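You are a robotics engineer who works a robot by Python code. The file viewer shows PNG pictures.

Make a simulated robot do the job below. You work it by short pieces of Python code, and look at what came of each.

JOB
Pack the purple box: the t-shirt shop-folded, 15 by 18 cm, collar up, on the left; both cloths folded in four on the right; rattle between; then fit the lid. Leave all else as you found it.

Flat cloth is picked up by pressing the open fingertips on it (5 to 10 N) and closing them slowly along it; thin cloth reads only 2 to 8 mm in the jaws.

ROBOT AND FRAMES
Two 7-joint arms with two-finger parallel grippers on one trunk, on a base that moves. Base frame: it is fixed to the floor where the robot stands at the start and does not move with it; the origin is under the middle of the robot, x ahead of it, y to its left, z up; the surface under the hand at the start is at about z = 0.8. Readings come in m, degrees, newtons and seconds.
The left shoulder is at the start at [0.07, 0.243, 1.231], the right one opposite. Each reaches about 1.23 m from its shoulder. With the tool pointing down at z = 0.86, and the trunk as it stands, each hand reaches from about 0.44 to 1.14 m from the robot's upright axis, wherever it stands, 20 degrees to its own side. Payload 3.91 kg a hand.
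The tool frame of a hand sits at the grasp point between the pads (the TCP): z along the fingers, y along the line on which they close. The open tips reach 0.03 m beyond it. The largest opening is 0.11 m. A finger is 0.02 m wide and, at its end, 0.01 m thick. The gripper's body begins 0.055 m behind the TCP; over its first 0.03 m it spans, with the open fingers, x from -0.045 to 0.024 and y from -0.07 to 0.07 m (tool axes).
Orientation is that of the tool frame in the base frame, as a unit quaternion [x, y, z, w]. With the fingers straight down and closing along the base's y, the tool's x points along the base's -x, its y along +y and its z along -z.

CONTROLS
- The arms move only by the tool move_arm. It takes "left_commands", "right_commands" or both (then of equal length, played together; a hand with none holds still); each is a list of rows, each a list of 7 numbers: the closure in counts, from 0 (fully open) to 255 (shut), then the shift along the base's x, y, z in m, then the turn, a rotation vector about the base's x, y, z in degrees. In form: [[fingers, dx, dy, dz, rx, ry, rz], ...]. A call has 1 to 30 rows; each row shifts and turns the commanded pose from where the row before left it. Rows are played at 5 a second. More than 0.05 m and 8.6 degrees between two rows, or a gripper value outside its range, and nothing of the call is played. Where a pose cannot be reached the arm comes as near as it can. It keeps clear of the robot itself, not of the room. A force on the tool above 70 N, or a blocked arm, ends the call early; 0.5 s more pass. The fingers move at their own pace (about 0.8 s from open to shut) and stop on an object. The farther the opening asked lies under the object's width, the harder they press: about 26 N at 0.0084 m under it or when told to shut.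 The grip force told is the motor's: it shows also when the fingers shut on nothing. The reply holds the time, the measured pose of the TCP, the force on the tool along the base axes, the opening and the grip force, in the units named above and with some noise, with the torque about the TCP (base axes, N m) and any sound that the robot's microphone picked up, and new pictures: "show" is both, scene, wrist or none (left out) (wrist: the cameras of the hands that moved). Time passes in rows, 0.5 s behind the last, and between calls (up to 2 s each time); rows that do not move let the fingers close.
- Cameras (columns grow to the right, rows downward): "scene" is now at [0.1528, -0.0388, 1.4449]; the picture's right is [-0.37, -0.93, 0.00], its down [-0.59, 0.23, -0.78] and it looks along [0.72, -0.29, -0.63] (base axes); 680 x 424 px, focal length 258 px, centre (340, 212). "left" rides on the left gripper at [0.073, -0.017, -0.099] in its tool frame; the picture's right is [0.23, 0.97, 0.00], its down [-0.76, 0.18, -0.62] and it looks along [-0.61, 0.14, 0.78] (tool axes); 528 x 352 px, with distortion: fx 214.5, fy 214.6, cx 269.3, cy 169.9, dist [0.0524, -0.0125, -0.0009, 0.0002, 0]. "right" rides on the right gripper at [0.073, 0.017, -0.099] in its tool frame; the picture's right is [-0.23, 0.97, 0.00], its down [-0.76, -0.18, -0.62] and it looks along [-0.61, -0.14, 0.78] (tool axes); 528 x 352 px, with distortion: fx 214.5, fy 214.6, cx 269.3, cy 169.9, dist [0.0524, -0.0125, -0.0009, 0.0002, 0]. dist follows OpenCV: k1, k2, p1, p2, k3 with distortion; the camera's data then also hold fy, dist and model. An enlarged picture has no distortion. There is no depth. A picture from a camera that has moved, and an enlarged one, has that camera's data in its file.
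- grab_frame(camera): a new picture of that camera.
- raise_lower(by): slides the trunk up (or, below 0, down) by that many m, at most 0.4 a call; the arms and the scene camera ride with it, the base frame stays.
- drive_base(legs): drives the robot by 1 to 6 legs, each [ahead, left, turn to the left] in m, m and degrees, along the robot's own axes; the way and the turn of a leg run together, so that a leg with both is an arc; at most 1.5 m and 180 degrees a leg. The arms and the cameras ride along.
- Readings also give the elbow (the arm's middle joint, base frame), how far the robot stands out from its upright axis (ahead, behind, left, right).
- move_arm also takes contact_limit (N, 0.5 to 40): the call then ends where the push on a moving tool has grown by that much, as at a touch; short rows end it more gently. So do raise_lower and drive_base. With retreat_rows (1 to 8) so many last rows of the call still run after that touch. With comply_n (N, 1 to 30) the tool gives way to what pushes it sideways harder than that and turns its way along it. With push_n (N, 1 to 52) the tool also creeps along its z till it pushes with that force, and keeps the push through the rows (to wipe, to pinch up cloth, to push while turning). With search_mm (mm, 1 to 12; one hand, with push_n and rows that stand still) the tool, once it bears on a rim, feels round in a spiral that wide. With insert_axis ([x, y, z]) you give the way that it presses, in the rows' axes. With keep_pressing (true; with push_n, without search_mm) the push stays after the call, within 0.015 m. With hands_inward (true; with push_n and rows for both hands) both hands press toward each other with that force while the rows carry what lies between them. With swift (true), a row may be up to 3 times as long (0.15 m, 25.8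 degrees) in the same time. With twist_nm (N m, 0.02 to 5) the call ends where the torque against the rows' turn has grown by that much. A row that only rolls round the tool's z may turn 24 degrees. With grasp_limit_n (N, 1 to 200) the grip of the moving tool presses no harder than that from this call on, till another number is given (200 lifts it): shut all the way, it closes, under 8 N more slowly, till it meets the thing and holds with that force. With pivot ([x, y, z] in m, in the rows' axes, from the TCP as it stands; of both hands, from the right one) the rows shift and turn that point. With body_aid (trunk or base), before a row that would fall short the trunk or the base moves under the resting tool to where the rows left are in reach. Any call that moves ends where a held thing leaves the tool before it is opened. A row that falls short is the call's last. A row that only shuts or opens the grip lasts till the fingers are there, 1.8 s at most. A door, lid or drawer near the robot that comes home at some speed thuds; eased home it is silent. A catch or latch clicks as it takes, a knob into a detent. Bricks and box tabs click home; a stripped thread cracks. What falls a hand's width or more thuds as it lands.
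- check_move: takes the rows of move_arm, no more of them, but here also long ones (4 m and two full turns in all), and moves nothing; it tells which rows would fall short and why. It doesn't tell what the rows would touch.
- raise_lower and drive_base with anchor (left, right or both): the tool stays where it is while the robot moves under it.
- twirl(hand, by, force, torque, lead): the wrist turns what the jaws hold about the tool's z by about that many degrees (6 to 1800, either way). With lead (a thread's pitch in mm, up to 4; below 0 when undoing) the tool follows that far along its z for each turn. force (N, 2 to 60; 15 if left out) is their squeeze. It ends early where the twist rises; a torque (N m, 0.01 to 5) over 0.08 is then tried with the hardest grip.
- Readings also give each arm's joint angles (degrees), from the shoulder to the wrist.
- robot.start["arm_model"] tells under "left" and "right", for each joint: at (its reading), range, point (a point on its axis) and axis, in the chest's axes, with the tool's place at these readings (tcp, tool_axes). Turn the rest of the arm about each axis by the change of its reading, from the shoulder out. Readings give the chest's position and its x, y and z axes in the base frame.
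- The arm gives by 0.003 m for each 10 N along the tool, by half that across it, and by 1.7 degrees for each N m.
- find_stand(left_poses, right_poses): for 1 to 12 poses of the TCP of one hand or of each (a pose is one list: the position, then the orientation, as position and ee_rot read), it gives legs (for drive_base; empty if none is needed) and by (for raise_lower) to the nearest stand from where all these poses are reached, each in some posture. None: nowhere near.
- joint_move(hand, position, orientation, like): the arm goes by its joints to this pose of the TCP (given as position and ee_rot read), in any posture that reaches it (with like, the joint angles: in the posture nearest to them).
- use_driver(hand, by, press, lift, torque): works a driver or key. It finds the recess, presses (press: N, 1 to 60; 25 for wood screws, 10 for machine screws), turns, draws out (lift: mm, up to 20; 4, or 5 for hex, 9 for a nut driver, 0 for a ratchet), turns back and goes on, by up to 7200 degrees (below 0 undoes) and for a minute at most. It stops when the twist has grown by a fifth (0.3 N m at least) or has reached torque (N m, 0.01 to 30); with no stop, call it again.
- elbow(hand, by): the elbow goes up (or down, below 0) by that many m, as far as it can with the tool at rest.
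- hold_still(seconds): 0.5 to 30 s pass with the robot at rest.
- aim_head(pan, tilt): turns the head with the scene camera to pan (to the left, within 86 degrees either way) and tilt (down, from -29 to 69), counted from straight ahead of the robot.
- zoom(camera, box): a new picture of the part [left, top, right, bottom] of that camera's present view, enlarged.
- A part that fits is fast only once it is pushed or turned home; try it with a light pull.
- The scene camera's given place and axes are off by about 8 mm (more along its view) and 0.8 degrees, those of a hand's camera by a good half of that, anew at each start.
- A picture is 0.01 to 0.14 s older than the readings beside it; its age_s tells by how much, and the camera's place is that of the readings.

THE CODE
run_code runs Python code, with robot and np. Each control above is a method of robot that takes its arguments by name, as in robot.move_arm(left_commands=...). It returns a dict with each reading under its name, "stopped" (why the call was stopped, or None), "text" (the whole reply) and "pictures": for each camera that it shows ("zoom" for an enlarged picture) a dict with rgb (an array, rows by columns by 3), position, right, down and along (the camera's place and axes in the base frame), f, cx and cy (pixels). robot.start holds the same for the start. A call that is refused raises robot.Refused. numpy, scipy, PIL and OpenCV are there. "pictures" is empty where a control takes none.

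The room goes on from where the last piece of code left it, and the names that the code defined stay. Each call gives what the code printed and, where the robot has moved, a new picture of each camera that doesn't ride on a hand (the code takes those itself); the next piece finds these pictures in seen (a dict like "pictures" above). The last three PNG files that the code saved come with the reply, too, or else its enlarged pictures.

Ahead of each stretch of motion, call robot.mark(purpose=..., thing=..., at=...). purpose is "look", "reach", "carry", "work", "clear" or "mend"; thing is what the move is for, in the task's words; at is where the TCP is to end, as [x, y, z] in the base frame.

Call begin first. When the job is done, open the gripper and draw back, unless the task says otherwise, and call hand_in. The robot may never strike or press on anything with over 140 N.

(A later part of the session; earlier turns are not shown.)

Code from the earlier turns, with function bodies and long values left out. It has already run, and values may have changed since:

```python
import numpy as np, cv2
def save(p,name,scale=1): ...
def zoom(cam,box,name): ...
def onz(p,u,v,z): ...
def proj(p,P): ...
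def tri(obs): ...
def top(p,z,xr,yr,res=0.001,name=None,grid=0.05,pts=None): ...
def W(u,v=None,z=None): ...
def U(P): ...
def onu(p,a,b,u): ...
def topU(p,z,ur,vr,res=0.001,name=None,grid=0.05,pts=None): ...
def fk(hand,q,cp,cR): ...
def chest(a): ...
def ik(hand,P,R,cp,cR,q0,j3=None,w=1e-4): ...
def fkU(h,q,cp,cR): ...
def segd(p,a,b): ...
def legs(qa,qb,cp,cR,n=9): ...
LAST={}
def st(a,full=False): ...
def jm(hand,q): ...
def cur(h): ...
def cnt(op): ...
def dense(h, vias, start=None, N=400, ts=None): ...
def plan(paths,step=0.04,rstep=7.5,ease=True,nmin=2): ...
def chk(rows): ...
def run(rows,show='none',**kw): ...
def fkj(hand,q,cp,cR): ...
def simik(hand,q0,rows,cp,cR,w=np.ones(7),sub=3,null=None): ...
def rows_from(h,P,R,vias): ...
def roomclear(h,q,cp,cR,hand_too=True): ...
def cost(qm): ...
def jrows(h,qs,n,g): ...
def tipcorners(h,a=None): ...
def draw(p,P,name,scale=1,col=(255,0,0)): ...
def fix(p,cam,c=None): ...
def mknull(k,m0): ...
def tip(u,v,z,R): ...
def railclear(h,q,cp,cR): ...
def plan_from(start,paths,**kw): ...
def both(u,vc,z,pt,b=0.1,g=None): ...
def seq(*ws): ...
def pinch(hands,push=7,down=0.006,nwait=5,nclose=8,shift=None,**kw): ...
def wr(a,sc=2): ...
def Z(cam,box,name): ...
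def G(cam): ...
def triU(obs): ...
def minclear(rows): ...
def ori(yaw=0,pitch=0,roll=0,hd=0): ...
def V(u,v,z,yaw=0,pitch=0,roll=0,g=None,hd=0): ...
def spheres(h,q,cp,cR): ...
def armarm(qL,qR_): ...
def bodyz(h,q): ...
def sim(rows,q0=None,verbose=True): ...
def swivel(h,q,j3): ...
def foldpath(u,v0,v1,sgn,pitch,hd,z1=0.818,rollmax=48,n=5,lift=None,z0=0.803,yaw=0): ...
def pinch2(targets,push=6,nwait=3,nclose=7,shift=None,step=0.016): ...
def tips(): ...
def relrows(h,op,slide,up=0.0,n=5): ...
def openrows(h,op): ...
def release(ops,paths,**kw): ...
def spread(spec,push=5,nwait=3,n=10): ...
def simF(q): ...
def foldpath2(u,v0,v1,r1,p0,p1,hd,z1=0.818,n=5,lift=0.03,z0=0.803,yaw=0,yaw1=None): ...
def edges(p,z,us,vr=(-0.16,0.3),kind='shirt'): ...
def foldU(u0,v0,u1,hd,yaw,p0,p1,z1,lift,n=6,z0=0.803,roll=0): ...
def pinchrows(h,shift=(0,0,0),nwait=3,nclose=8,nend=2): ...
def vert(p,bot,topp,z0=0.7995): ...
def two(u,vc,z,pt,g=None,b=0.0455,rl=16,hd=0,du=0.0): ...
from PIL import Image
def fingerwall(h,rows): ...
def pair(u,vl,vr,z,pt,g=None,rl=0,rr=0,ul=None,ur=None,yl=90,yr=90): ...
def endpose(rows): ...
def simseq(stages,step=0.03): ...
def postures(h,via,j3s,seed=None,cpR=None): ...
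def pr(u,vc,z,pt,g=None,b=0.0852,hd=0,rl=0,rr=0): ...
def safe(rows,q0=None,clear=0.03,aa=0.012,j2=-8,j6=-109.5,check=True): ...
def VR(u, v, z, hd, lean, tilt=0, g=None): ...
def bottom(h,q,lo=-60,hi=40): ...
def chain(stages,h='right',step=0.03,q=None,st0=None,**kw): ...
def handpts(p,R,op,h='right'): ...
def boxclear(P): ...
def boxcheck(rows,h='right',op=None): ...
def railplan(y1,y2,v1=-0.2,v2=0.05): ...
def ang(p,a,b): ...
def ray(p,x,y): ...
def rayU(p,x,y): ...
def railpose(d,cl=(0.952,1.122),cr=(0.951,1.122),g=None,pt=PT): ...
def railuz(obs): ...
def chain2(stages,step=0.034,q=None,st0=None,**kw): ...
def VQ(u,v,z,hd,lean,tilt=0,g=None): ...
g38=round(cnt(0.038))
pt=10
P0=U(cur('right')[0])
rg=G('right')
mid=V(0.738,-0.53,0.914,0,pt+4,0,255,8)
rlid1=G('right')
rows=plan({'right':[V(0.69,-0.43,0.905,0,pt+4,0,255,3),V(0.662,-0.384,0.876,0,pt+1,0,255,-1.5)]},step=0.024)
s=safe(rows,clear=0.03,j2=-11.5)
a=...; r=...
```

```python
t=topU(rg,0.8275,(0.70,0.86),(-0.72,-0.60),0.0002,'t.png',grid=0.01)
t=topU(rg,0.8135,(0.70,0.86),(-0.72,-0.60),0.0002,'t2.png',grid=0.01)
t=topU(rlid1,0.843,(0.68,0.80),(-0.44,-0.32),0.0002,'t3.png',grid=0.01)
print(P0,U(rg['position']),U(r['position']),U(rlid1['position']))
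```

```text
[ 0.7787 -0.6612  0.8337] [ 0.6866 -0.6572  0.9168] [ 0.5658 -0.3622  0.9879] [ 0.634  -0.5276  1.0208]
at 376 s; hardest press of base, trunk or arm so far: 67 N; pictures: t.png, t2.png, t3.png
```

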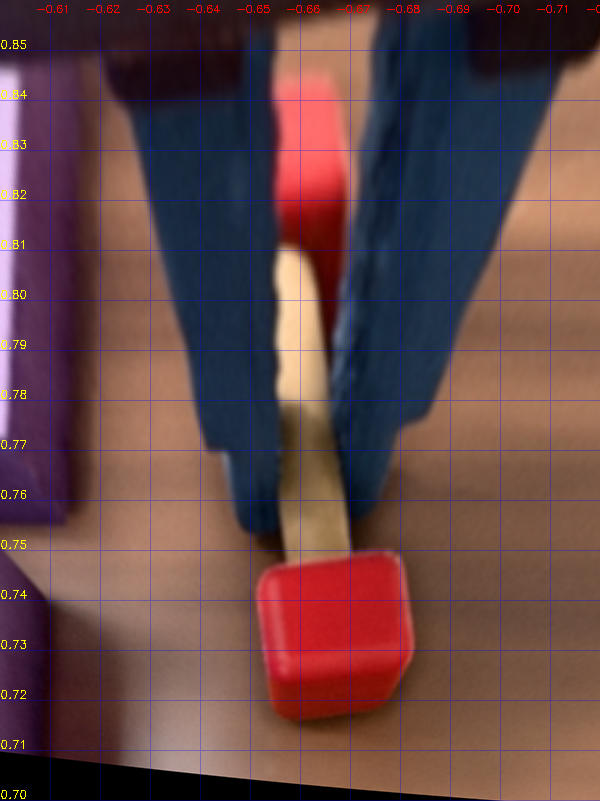

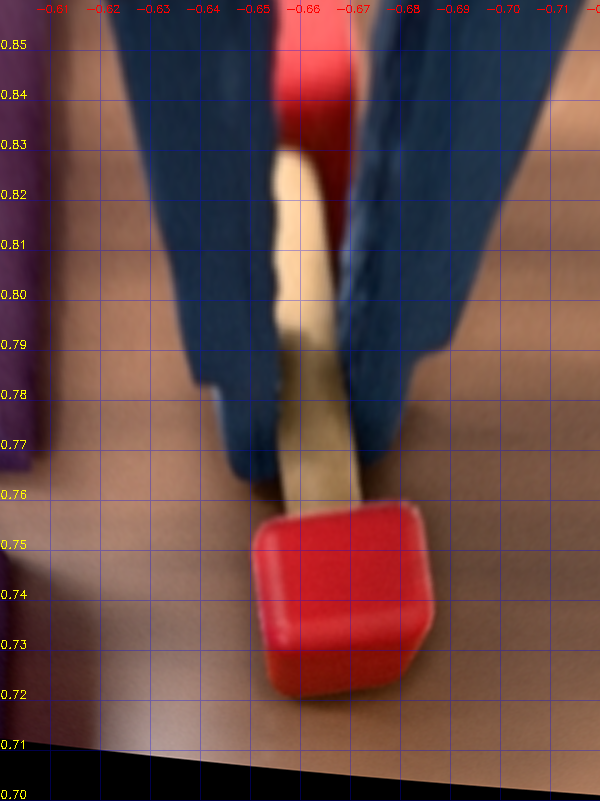

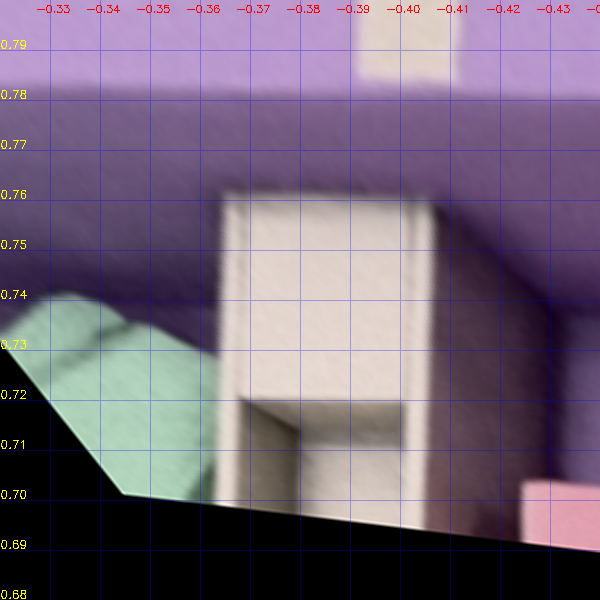

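```python
rows=plan({'right':[V(0.6575,-0.382,0.862,0,10,0,255,-1.4),V(0.657,-0.382,0.8462,0,10,0,255,-1.4)]},step=0.006)
s=safe(rows,clear=0.03,j2=-11.5)
if s['ok']:
    a=run(rows,show='wrist',contact_limit=3); tips()
    r=G('right'); t=topU(r,0.843,(0.57,0.73),(-0.44,-0.33),0.0002,'t.png',grid=0.01)
    zr=Z('right',[170,0,390,200],'z.png')
```

```text
right arm 0.109 @6 [ 0.19 -0.16  0.9 ] rail 0.550 body over table/box 0.057 umax 0.689 vmax -0.316 end q [   6   -9   25  112   -6 -104  -26] j2min -8 j6min -106
  arm-arm 0.441 @6 of 7
7 rows: every row is in reach
  OK
t 377.6 stopped None
  left U [0.6372 0.2858 0.9689] F [ 0.4 -0.3  0.1] open 0.0304 grip 0.0 elb [0.088 0.425 0.915] q [ -7  18  -7 130   8 -84 107]
  right U [ 0.652  -0.3825  0.8755] F [-0.  -0.3 -0.2] open 0.0125 grip 26.4 elb [ 0.194 -0.164  0.9  ] q [   6   -8   24  112   -6 -104  -26]
   ["right joints allow a turn about the tool's z of: [0.0, -210.0]", 'hardest press of base, trunk or arm so far: 67 N', 'stops so far: 3, the hardest at 87 N']
left tip [0.6548 0.2856 0.9447]
right tip [ 0.6574 -0.3827  0.846 ]
at 378 s; hardest press of base, trunk or arm so far: 67 N; pictures: scene, t.png, z.png
```

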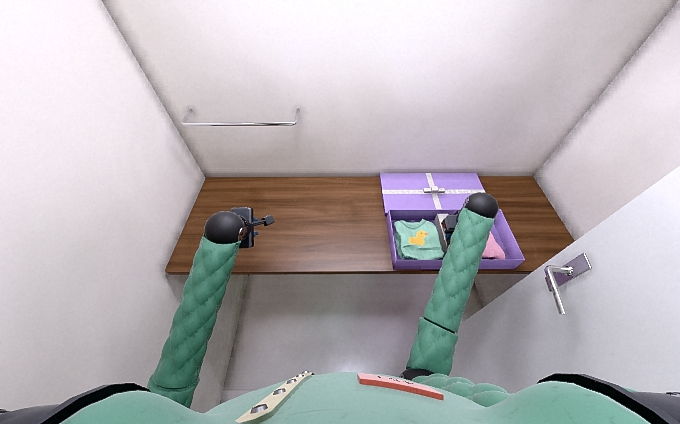

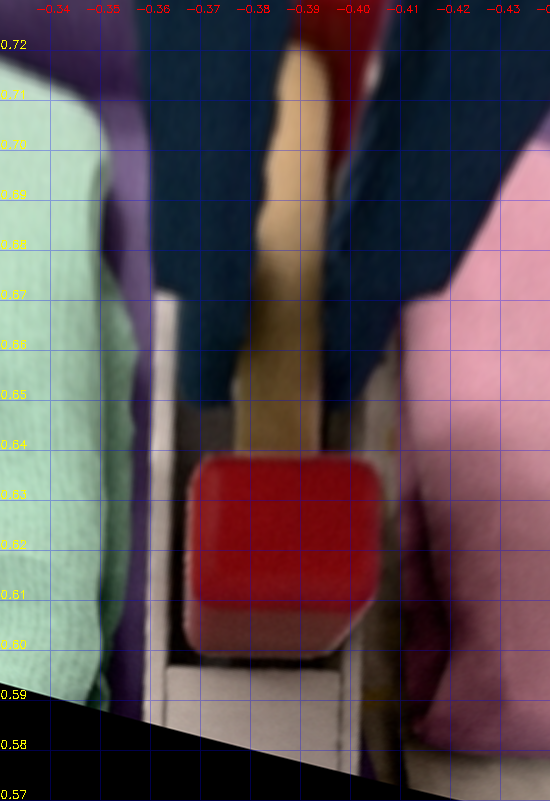

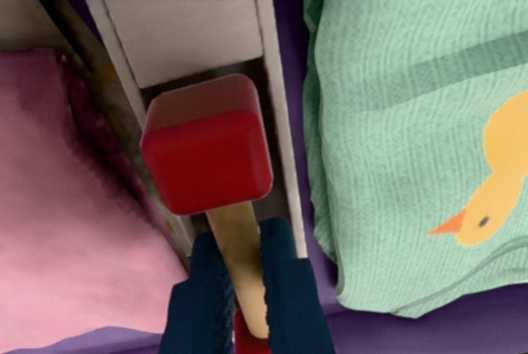

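```python
g18=round(cnt(0.018))
d=W(0,0.0007,0)
a=run({'right':[[255,*d,0,0,0],[g18,0,0,0,0,0,0],[g18,0,0,0,0,0,0]]},show='wrist',grasp_limit_n=200); tips()
print([l for l in a['text'].split('\n') if 'sound' in l or 'hear' in l])
r=G('right'); t=topU(r,0.843,(0.57,0.73),(-0.44,-0.33),0.0002,'t.png',grid=0.01)
zr=Z('right',[170,0,390,200],'z.png')
```

```text
t 378.8 stopped None
  left U [0.6372 0.2858 0.9689] F [ 0.2 -0.   0.3] open 0.0304 grip 0.1 elb [0.088 0.425 0.915] q [ -7  18  -7 130   8 -84 107]
  right U [ 0.6518 -0.3811  0.8756] F [-0.1 -0.2  0.2] open 0.0187 grip 0.1 elb [ 0.195 -0.164  0.9  ] q [   6   -8   24  112   -6 -104  -25]
   ["right joints allow a turn about the tool's z of: [0.0, -210.0]", 'hardest press of base, trunk or arm so far: 67 N', 'stops so far: 3, the hardest at 87 N']
left tip [0.6548 0.2856 0.9447]
right tip [ 0.657  -0.3813  0.846 ]
[]
at 379 s; hardest press of base, trunk or arm so far: 67 N; pictures: scene, t.png, z.png
```

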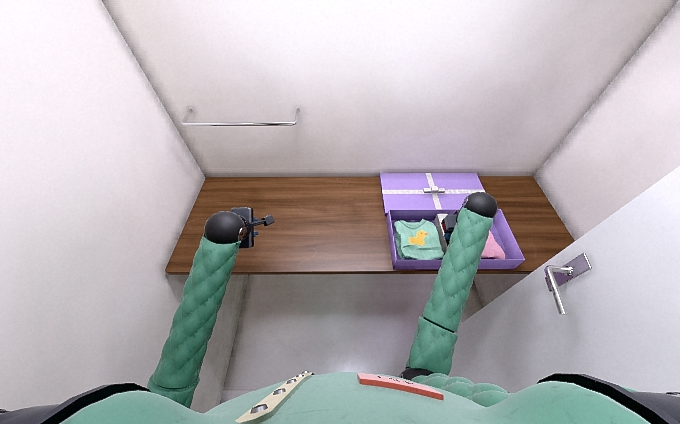

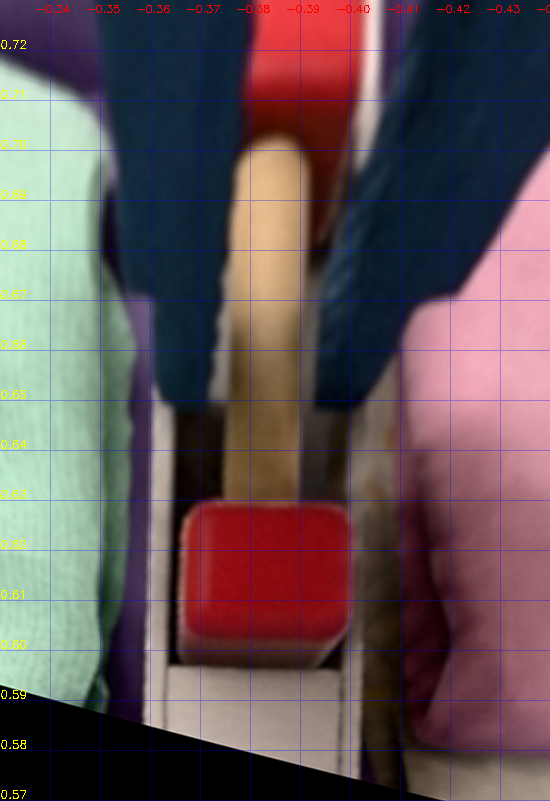

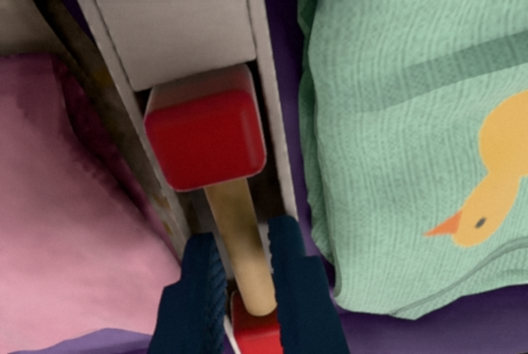

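```python
zb=Z('scene',[414,177,454,202],'z.png')
Image.fromarray(rlid1['rgb'][135:205,320:425]).resize((1050,700),Image.BICUBIC).save('r.png')
t=topU(rlid1,0.83,(0.74,1.04),(-0.66,-0.14),0.0005,'t.png',grid=0.02)
```

```text
at 379 s; hardest press of base, trunk or arm so far: 67 N; pictures: z.png, r.png, t.png
```

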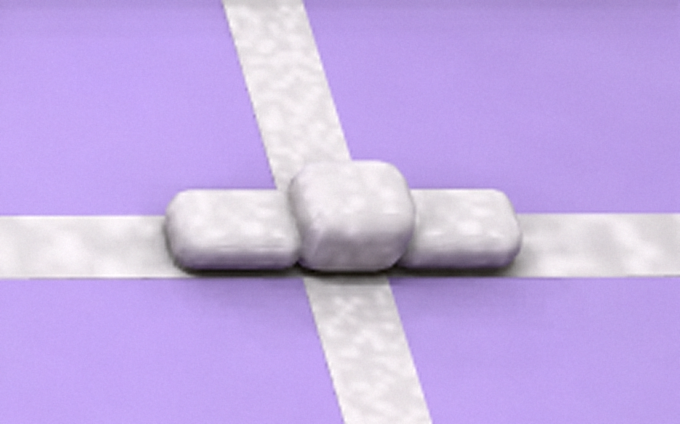

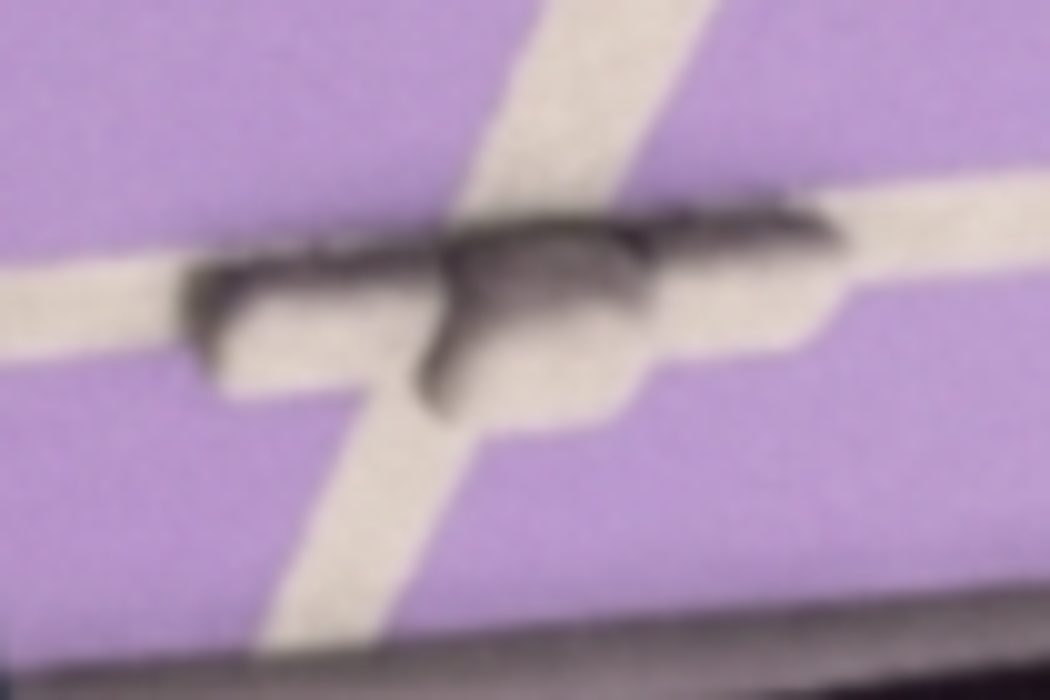

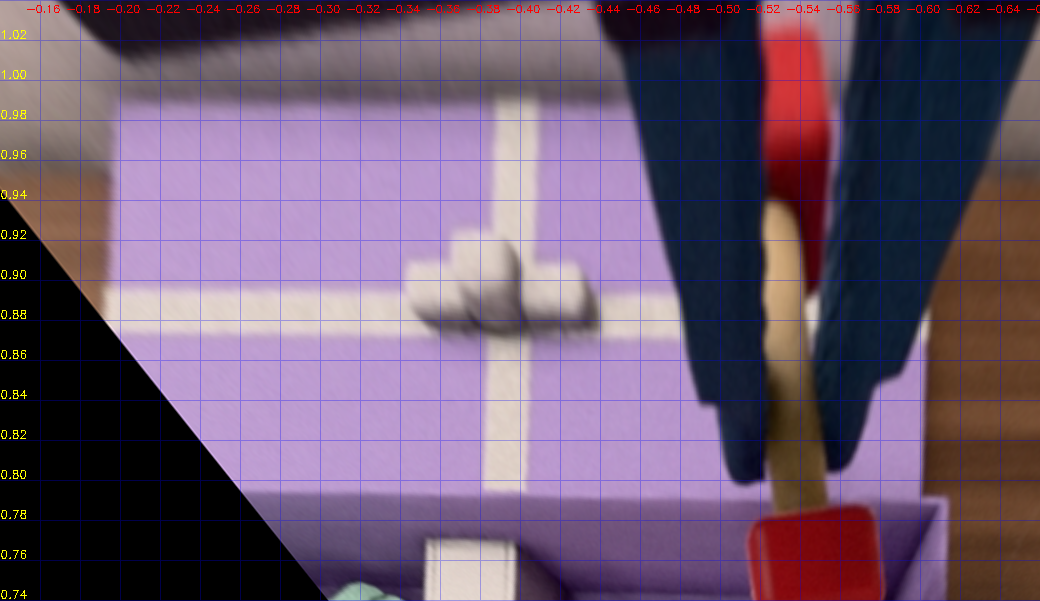

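```python
cp,cR=chest(LAST)
for back,up,rl in[(0,0,0),(0,0.06,0),(0,0.06,-20),(0.08,0,0),(0.08,0.06,0),(0.12,0,0),(0.06,0.06,-10)]:
    c2=(cp+W(-back,0,up),cR); print('== back',back,'up',up,'roll',rl)
    postures('right',V(0.66,-0.381,0.905,90,0,rl),[20,10],cpR=c2)
    postures('right',V(0.896,-0.388,0.825,90,0,rl),[20],cpR=c2)
```

```text
== back 0 up 0 roll 0
right [  16  -15   31  110  -23 -115 -128] elb [ 0.28 -0.1   0.94] clear 0.156 e 0.0051
right [  15  -13   28  110  -21 -115 -125] elb [ 0.27 -0.12  0.93] clear 0.153 e 0.0095
right [  33   -1   20   69  -11 -100 -109] elb [ 0.42 -0.23  1.  ] clear 0.089 e 0.0
== back 0 up 0.06 roll 0
right [   9   -3   20  106   -6 -113 -112] elb [ 0.22 -0.2   0.96] clear 0.159 e 0.0
right [   6    8   10  106    8 -113  -98] elb [ 0.19 -0.31  0.97] clear 0.109 e 0.0
right [  32    0   20   62  -10  -93 -108] elb [ 0.42 -0.24  1.05] clear 0.127 e 0.0
== back 0 up 0.06 roll -20
right [   9  -13   20  106  -34 -101 -119] elb [ 0.22 -0.12  0.97] clear 0.157 e 0.0
right [   6   -1   10  106  -23 -107 -108] elb [ 0.19 -0.21  0.96] clear 0.154 e 0.0
right [  31   -5   20   63  -34  -87 -105] elb [ 0.41 -0.19  1.05] clear 0.117 e 0.0
== back 0.08 up 0 roll 0
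right [  21   -7   24  100  -16 -115 -118] elb [ 0.24 -0.17  0.94] clear 0.158 e 0.0027
right [  15   14    4  100   15 -115  -92] elb [ 0.19 -0.36  0.94] clear 0.080 e 0.0044
right [  43    2   20   50  -12  -92 -107] elb [ 0.41 -0.25  1.06] clear 0.129 e 0.0
== back 0.08 up 0.06 roll 0
right [  17   -3   20   95   -9 -110 -112] elb [ 0.21 -0.21  0.99] clear 0.160 e 0.0
right [  14    7   10   95    4 -111 -100] elb [ 0.19 -0.29  0.98] clear 0.117 e 0.0
right [  44    3   20   42  -12  -85 -106] elb [ 0.42 -0.26  1.13] clear 0.146 e 0.0
== back 0.12 up 0 roll 0
right [  23   -3   20   94  -11 -115 -113] elb [ 0.22 -0.21  0.95] clear 0.158 e 0.0
right [  20    7    9   94    4 -115 -100] elb [ 0.2  -0.3   0.94] clear 0.112 e 0.0022
right [  50    3   20   37  -13  -86 -105] elb [ 0.42 -0.27  1.11] clear 0.142 e 0.0
== back 0.06 up 0.06 roll -10
right [  15   -7   20   99  -22 -106 -116] elb [ 0.21 -0.16  0.98] clear 0.167 e 0.0
right [  12    3   10   99  -10 -109 -104] elb [ 0.19 -0.25  0.97] clear 0.152 e 0.0
right [  40   -1   20   49  -23  -85 -104] elb [ 0.41 -0.23  1.1 ] clear 0.136 e 0.0
at 379 s; hardest press of base, trunk or arm so far: 67 N; pictures: none, as the robot has not moved
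```

```python
robot.mark(purpose="clear",thing="rattle",at=W(0.652,-0.381,0.935).tolist())
a=robot.raise_lower(by=0.06); st(a); tips()
r=G('right'); rbox1=r
Image.fromarray(r['rgb']).resize((1056,704)).save('r.png')
RL=-22; g50=round(cnt(0.05))
stA=[V(0.73,-0.385,0.925,35,14,-8,g38,-1.5),V(0.83,-0.38,0.905,75,5,-18,g50,-1.5),V(0.885,-0.375,0.872,90,0,RL,g50,-1.5)]
stB=[V(0.896,-0.39,0.826,90,0,RL,g50,-1.5)]
stC=[V(0.896,-0.39,0.88,90,0,RL,255,-1.5),V(0.88,-0.39,0.912,90,0,RL,255,-1.5),V(0.66,-0.383,0.908,90,0,RL,255,-1.5)]
stD=[V(0.66,-0.383,0.878,90,0,RL,255,-1.5)]
chain([stA,stB,stC,stD])
```

```text
t 380.1 stopped None
  left U [0.6377 0.2854 1.0286] F [ 0.3 -0.3  0.1] open 0.0304 grip 0.1 elb [0.088 0.424 0.975] q [ -7  18  -7 130   8 -84 107]
  right U [ 0.6516 -0.3814  0.9353] F [-0.  -0.2  0.2] open 0.0187 grip 0.0 elb [ 0.195 -0.161  0.96 ] q [   6   -8   24  112   -6 -104  -26]
   ['hardest press of base, trunk or arm so far: 67 N', 'stops so far: 3, the hardest at 87 N']
left tip [0.6553 0.2852 1.0043]
right tip [ 0.6567 -0.3816  0.9057]
-- stage 0 14
right arm 0.073 @11 [ 0.35 -0.35  1.03] rail 0.392 body over table/box 0.102 umax 0.952 vmax -0.292 end q [  28   15  -14   73   -2 -101  -84] j2min -7 j6min -104
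  arm-arm 0.454 @0 of 14
  OK
-- stage 1 2
right arm 0.085 @0 [ 0.39 -0.35  1.05] rail 0.402 body over table/box 0.067 umax 0.963 vmax -0.299 end q [ 29  14 -14  65  -2 -95 -84] j2min 14 j6min -97
  arm-arm 0.477 @0 of 2
  OK
-- stage 2 15
right arm 0.049 @8 [ 0.31 -0.38  1.02] rail 0.405 body over table/box 0.080 umax 0.963 vmax -0.300 end q [   5   21   -9  108    0 -113  -82] j2min 14 j6min -113
  arm-arm 0.447 @14 of 15
  LIMIT right 15.0 -113.0 108.0
  NOT OK
-- stage 3 2
right arm 0.053 @0 [ 0.18 -0.41  0.99] rail 0.472 body over table/box 0.081 umax 0.727 vmax -0.300 end q [   4   20   -9  106    0 -110  -82] j2min 20 j6min -111
  arm-arm 0.447 @0 of 2
  LIMIT right 20.0 -112.0 107.0
  NOT OK
at 380 s; hardest press of base, trunk or arm so far: 67 N; pictures: scene, r.png
```

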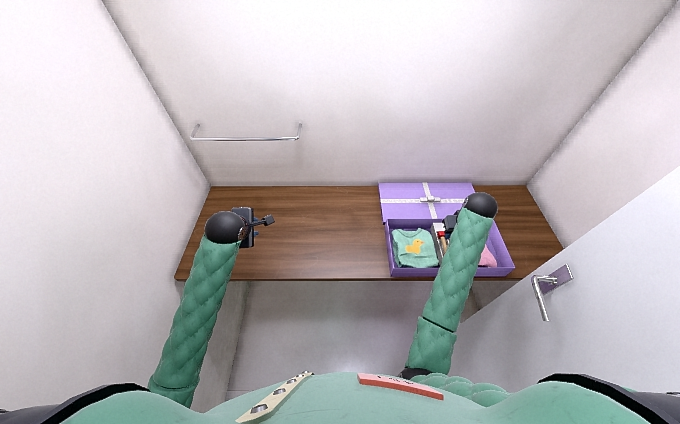

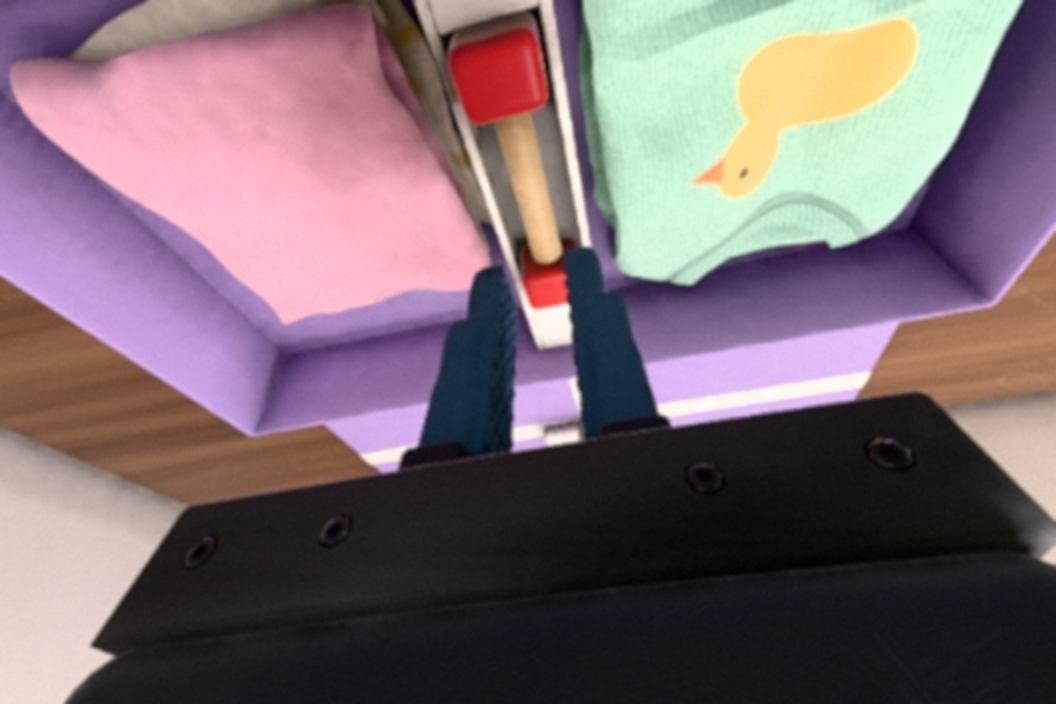

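```python
t=topU(rbox1,0.83,(0.54,0.80),(-0.62,-0.15),0.00045,'t.png',grid=0.02)
zs2=Z('scene',[380,205,520,285],'z.png')
for RL in(-22,-28):
    print('=========',RL)
    stA=[V(0.73,-0.385,0.925,35,14,-8,g38,-1.5),V(0.83,-0.38,0.905,75,5,-18,g50,-1.5),V(0.885,-0.375,0.872,90,0,RL,g50,-1.5)]
    stB=[V(0.896,-0.39,0.826,90,0,RL,g50,-1.5)]
    stC=[V(0.896,-0.39,0.88,90,0,RL,255,-1.5),V(0.88,-0.39,0.908,90,0,RL,255,-1.5),V(0.66,-0.383,0.904,90,0,RL,255,-1.5)]
    stD=[V(0.66,-0.383,0.878,90,0,RL,255,-1.5)]
    chain([stA,0,stB,stC,stD])
```

```text
========= -22
-- stage 0 14
right arm 0.073 @11 [ 0.35 -0.35  1.03] rail 0.392 body over table/box 0.102 umax 0.952 vmax -0.292 end q [  28   15  -14   73   -2 -101  -84] j2min -7 j6min -104
  arm-arm 0.454 @0 of 14
  OK
-- elbow dz -0.018 [ 27.   2.   4.  73. -21. -98. -97.] [ 0.38 -0.25  1.03]
-- stage 2 2
right arm 0.118 @1 [ 0.39 -0.26  1.04] rail 0.402 body over table/box 0.067 umax 0.963 vmax -0.299 end q [ 29   3   4  65 -20 -92 -96] j2min 2 j6min -95
  arm-arm 0.420 @0 of 2
  OK
-- stage 3 15
right arm 0.122 @0 [ 0.39 -0.26  1.04] rail 0.405 body over table/box 0.080 umax 0.963 vmax -0.300 end q [   5    1    8  108  -22 -109 -105] j2min 0 j6min -108
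  arm-arm 0.424 @2 of 15
  OK
-- stage 4 2
right arm 0.138 @1 [ 0.18 -0.23  0.96] rail 0.472 body over table/box 0.081 umax 0.727 vmax -0.300 end q [   4    0    8  106  -22 -106 -104] j2min 0 j6min -107
  arm-arm 0.438 @0 of 2
  OK
========= -28
-- stage 0 14
right arm 0.073 @11 [ 0.35 -0.35  1.03] rail 0.372 body over table/box 0.100 umax 0.953 vmax -0.284 end q [  29   15  -17   72   -6 -101  -82] j2min -7 j6min -104
  arm-arm 0.454 @0 of 14
  OK
-- elbow dz -0.021 [ 27.   1.   3.  72. -27. -97. -96.] [ 0.38 -0.24  1.03]
-- stage 2 2
right arm 0.112 @1 [ 0.39 -0.25  1.04] rail 0.382 body over table/box 0.061 umax 0.964 vmax -0.291 end q [ 28   2   3  65 -27 -92 -94] j2min 1 j6min -94
  arm-arm 0.408 @0 of 2
  OK
-- stage 3 15
right arm 0.118 @0 [ 0.39 -0.25  1.04] rail 0.384 body over table/box 0.074 umax 0.964 vmax -0.292 end q [   4    0    6  107  -29 -107 -105] j2min 0 j6min -107
  arm-arm 0.411 @2 of 15
  OK
-- stage 4 2
right arm 0.130 @1 [ 0.17 -0.22  0.96] rail 0.454 body over table/box 0.075 umax 0.728 vmax -0.292 end q [   4   -1    6  105  -29 -104 -104] j2min 0 j6min -105
  arm-arm 0.421 @0 of 2
  OK
at 380 s; hardest press of base, trunk or arm so far: 67 N; pictures: t.png, z.png
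```

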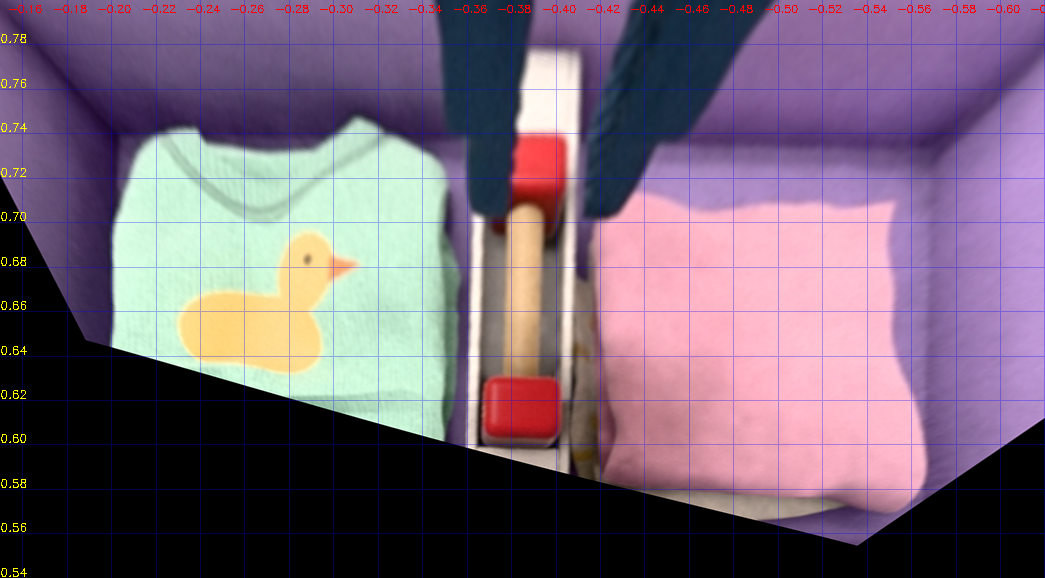

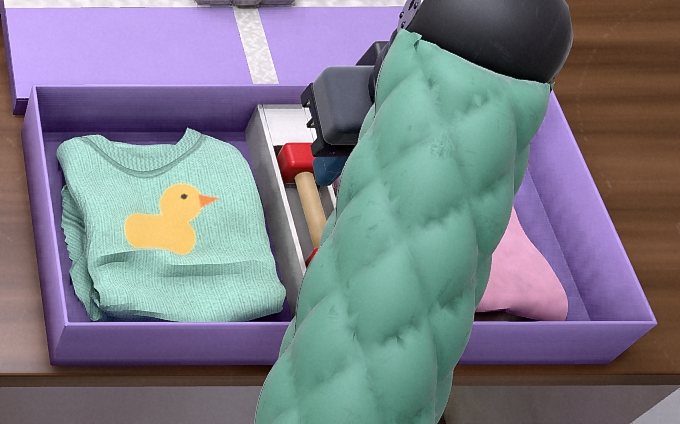

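```python
RL=-25
rows=plan({'right':[V(0.70,-0.383,0.925,45,13,-12,g38,-1.5),V(0.765,-0.385,0.93,90,7,RL,g50,-1.5)]},step=0.03,rstep=8.3)
s=safe(rows,clear=0.04,j2=-9)
if s['ok']:
    robot.mark(purpose="reach",thing="lid",at=W(0.896,-0.377,0.853).tolist())
    a=run(rows,show='wrist'); wr(a); tips()
    rbox2=G('right')
    t=topU(rbox2,0.8706,(0.52,0.80),(-0.52,-0.24),0.0003,'t.png',grid=0.02)
    qb,dz=bottom('right',LAST['right_joint angles']); print(np.round(qb),dz)
    zs3=Z('scene',[370,175,520,285],'z.png')
```

```text
right arm 0.059 @13 [ 0.26 -0.4   1.01] rail 0.428 body over table/box 0.118 umax 0.821 vmax -0.297 end q [  14   20  -12   99   -2 -107  -83] j2min -7 j6min -106
  arm-arm 0.454 @0 of 14
14 rows: every row is in reach
  OK
t 383.5 stopped None
  left U [0.6375 0.2844 1.0293] F [ 0.2 -0.3  0.1] open 0.0304 grip 0.2 elb [0.087 0.425 0.975] q [ -7  18  -7 130   8 -84 107]
  right U [ 0.7614 -0.3734  0.957 ] F [ 0.   0.  -0.2] open 0.0497 grip 0.2 elb [ 0.264 -0.408  1.007] q [  14   21  -13  100   -3 -107  -83]
   ["right joints allow a turn about the tool's z of: [120.0, -130.0]", 'hardest press of base, trunk or arm so far: 67 N', 'stops so far: 3, the hardest at 87 N']
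left tip [0.6552 0.2842 1.0051]
right tip [ 0.7645 -0.386   0.93  ]
[  13.    2.    5.  100.  -24. -102. -103.] -0.0341154968100601
at 384 s; hardest press of base, trunk or arm so far: 67 N; pictures: scene, r.png, t.png, z.png
```

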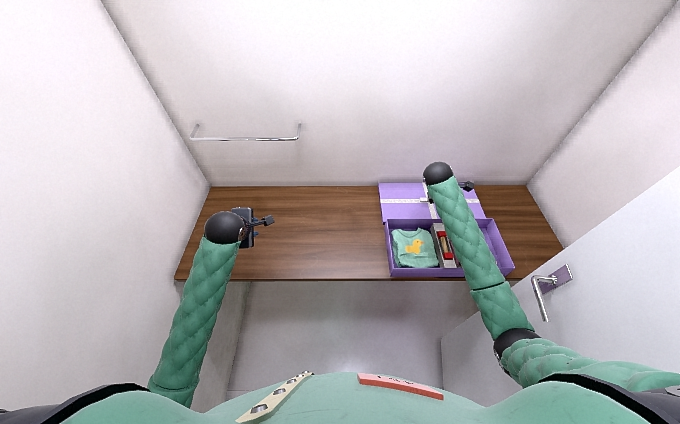

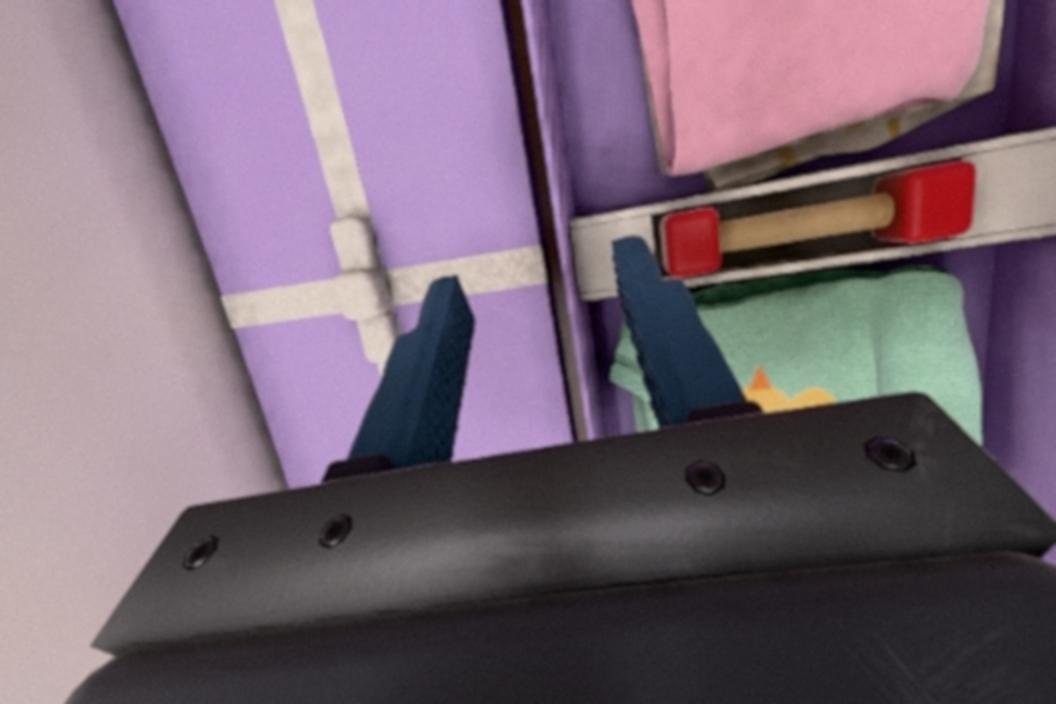

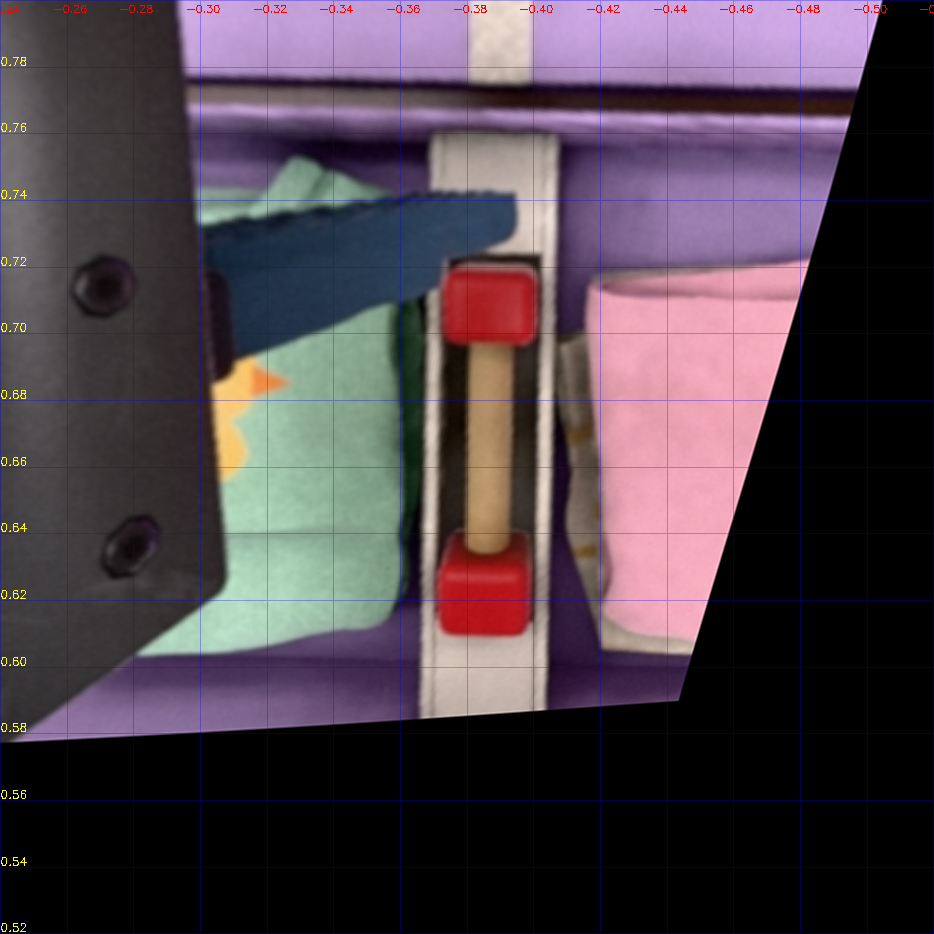

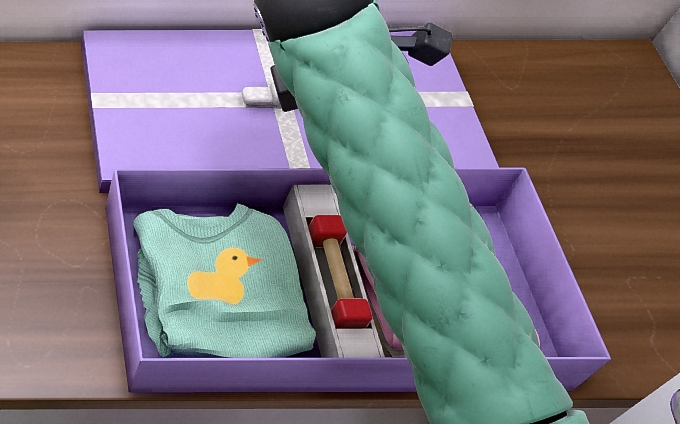

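```python
zA=Z('right',[70,60,340,240],'zA.png')
zB=Z('right',[220,0,400,120],'zB.png')
zC=Z('right',[260,50,528,200],'zC.png')
print(U(zA['position']))
```

```text
[ 0.7332 -0.4014  1.0751]
at 384 s; hardest press of base, trunk or arm so far: 67 N; pictures: zA.png, zB.png, zC.png
```

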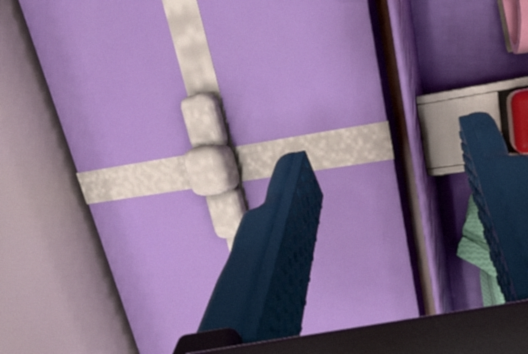

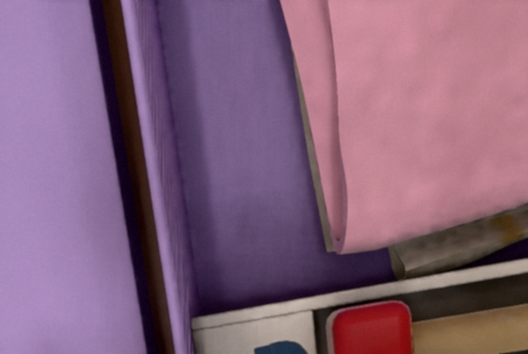

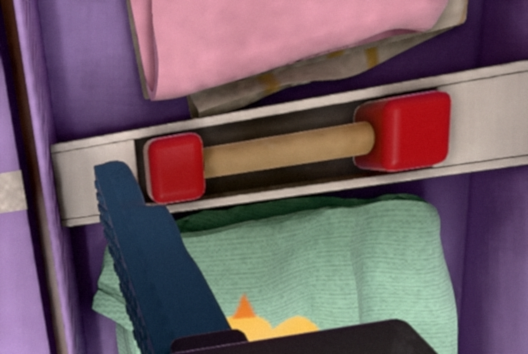

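```python
a=robot.elbow(hand='right',by=-0.04); st(a)
rows=plan({'right':[V(0.85,-0.38,0.905,90,2,RL,g50,-1.5),V(0.892,-0.376,0.868,90,0,RL,g50,-1.5)]},step=0.03)
s=safe(rows,clear=0.04,j2=-9)
if s['ok'] and not a['stopped']:
    a=run(rows,show='wrist'); wr(a); tips()
    rl2=G('right')
    zD=Z('right',[120,40,420,240],'zD.png')
    t=topU(rl2,0.82,(0.75,1.03),(-0.53,-0.25),0.0003,'t.png',grid=0.02)
```

```text
t 384.6 stopped None
  left U [0.6379 0.2851 1.0291] F [ 0.2 -0.3  0.1] open 0.0304 grip 0.0 elb [0.087 0.425 0.975] q [ -7  18  -7 130   8 -84 107]
  right U [ 0.7624 -0.3724  0.9572] F [-0.4  0.3 -0.1] open 0.0497 grip 0.0 elb [ 0.26  -0.327  0.982] q [  13   11   -4  100  -14 -106  -93]
   ['hardest press of base, trunk or arm so far: 67 N', 'stops so far: 3, the hardest at 87 N']
right arm 0.119 @2 [ 0.32 -0.31  1.01] rail 0.380 body over table/box 0.103 umax 0.958 vmax -0.287 end q [ 28   8  -5  71 -16 -99 -90] j2min 7 j6min -105
  arm-arm 0.436 @6 of 7
7 rows: every row is in reach
  OK
t 386.5 stopped None
  left U [0.6373 0.2851 1.0291] F [ 0.1 -0.5  0.1] open 0.0304 grip 0.1 elb [0.085 0.425 0.976] q [ -7  18  -7 130   8 -84 107]
  right U [ 0.8913 -0.3634  0.895 ] F [-0.4 -0.  -0.1] open 0.0497 grip 0.2 elb [ 0.387 -0.3    1.034] q [ 28   8  -6  72 -15 -99 -90]
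   ["right joints allow a turn about the tool's z of: [160.0, -110.0]", 'hardest press of base, trunk or arm so far: 67 N', 'stops so far: 3, the hardest at 87 N']
left tip [0.6549 0.2849 1.0049]
right tip [ 0.8909 -0.3762  0.8679]
at 386 s; hardest press of base, trunk or arm so far: 67 N; pictures: scene, r.png, zD.png, t.png
```

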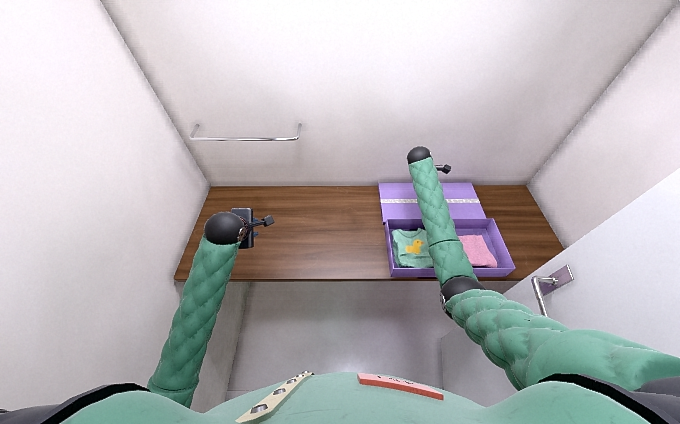

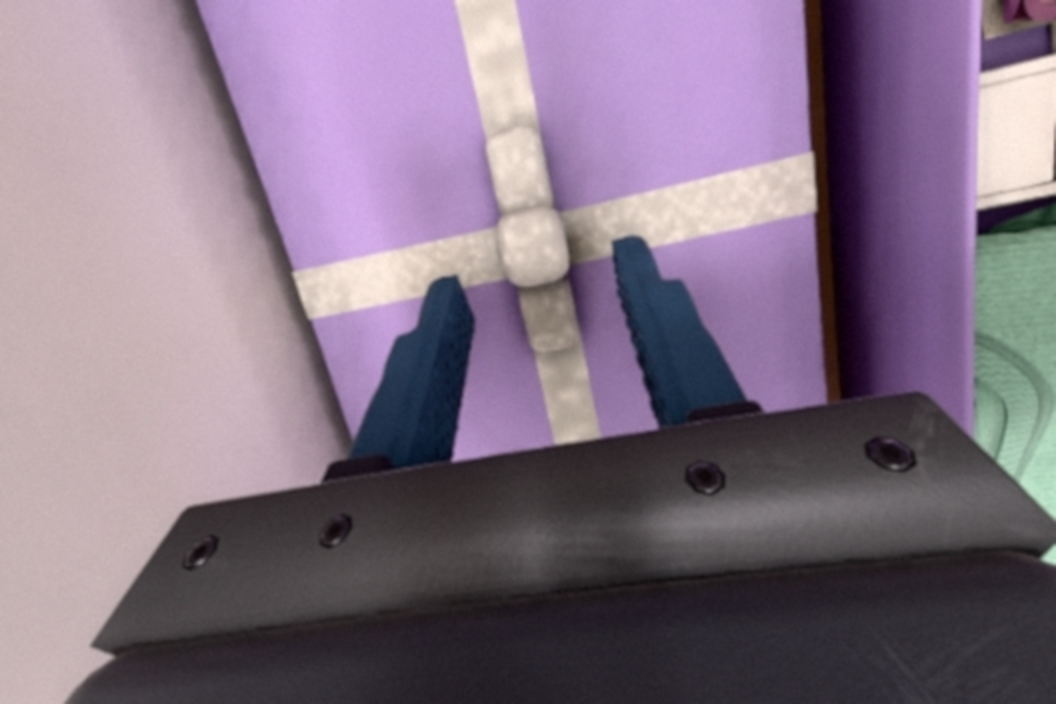

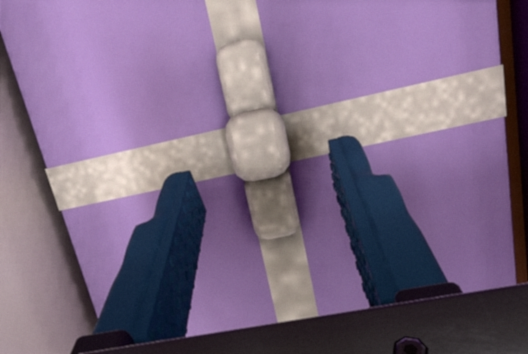

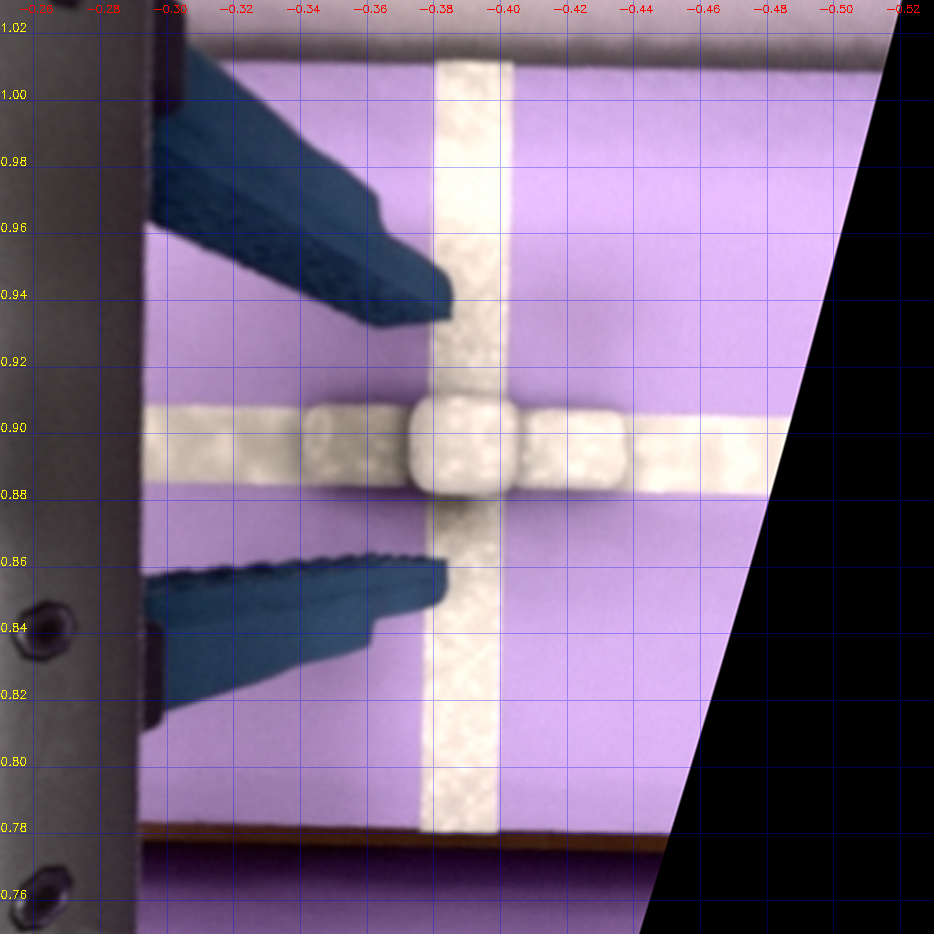

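```python
pairs=[((388,121),(502,65)),((395,159),(506,117)),((78,174),(46,169)),((87,205),(59,210))]
Xs=[]
for pa,pd in pairs:
    X,e=triU([(zA,*pa),(zD,*pd)]); print(X,e); Xs.append(X)
print('centre',np.mean(Xs,0))
print('knob top',triU([(zA,208,168),(zD,257,145)]))
# far wall rim, outer edge, seen from both views
def edge_pts(p,rows_,x0,x1,sign):
    g=p['rgb'].astype(float).sum(2); out=[]
    for y in rows_:
        a_,b_=int(x0(y)),int(x1(y)); pr_=g[y-1:y+2,a_:b_].mean(0); d=np.diff(pr_)*sign; i=int(np.argmax(d))
        if 0<i<len(d)-1: i=i+0.5*(d[i-1]-d[i+1])/(d[i-1]-2*d[i]+d[i+1])
        out.append((a_+i+0.5,y))
    return out
eB=edge_pts(zB,[10,100,200,300,345],lambda y:112+y*0.148,lambda y:132+y*0.148,1); print(np.round(eB,1))
e2=edge_pts(rl2,[10,60,120,180],lambda y:480,lambda y:498,-1); print(np.round(e2,1))
for zz in(0.866,0.869,0.872):
    A=np.array([U(onz(zB,*p,zz)) for p in eB]);Bq=np.array([U(onz(rl2,*p,zz)) for p in e2])
    fa=np.polyfit(A[:,1],A[:,0],1);fb=np.polyfit(Bq[:,1],Bq[:,0],1)
    print(zz,'outer edge u@-0.385 %.4f hd %.2f'%(np.polyval(fa,-0.385),-np.degrees(fa[0])),'inner edge %.4f hd %.2f'%(np.polyval(fb,-0.385),-np.degrees(fb[0])))
```

```text
[ 0.7838 -0.3979  0.8271] [0.0002, 0.0002]
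[ 0.7839 -0.3756  0.8265] [0.0002, 0.0002]
[ 1.0008 -0.4021  0.8337] [0.0003, 0.0003]
[ 1.0004 -0.3808  0.8356] [0.0005, 0.0005]
centre [ 0.8922 -0.3891  0.8307]
knob top (array([ 0.8939, -0.3901,  0.8453]), [0.0005, 0.0005])
[[121.9  10. ]
 [135.8 100. ]
 [151.4 200. ]
 [166.8 300. ]
 [173.7 345. ]]
[[489.6  10. ]
 [491.6  60. ]
 [487.3 120. ]
 [486.4 180. ]]
0.866 outer edge u@-0.385 0.7675 hd -1.16 inner edge 0.7598 hd -1.68
0.869 outer edge u@-0.385 0.7670 hd -1.16 inner edge 0.7621 hd -1.68
0.872 outer edge u@-0.385 0.7665 hd -1.16 inner edge 0.7644 hd -1.68
at 386 s; hardest press of base, trunk or arm so far: 67 N; pictures: none, as the robot has not moved
```

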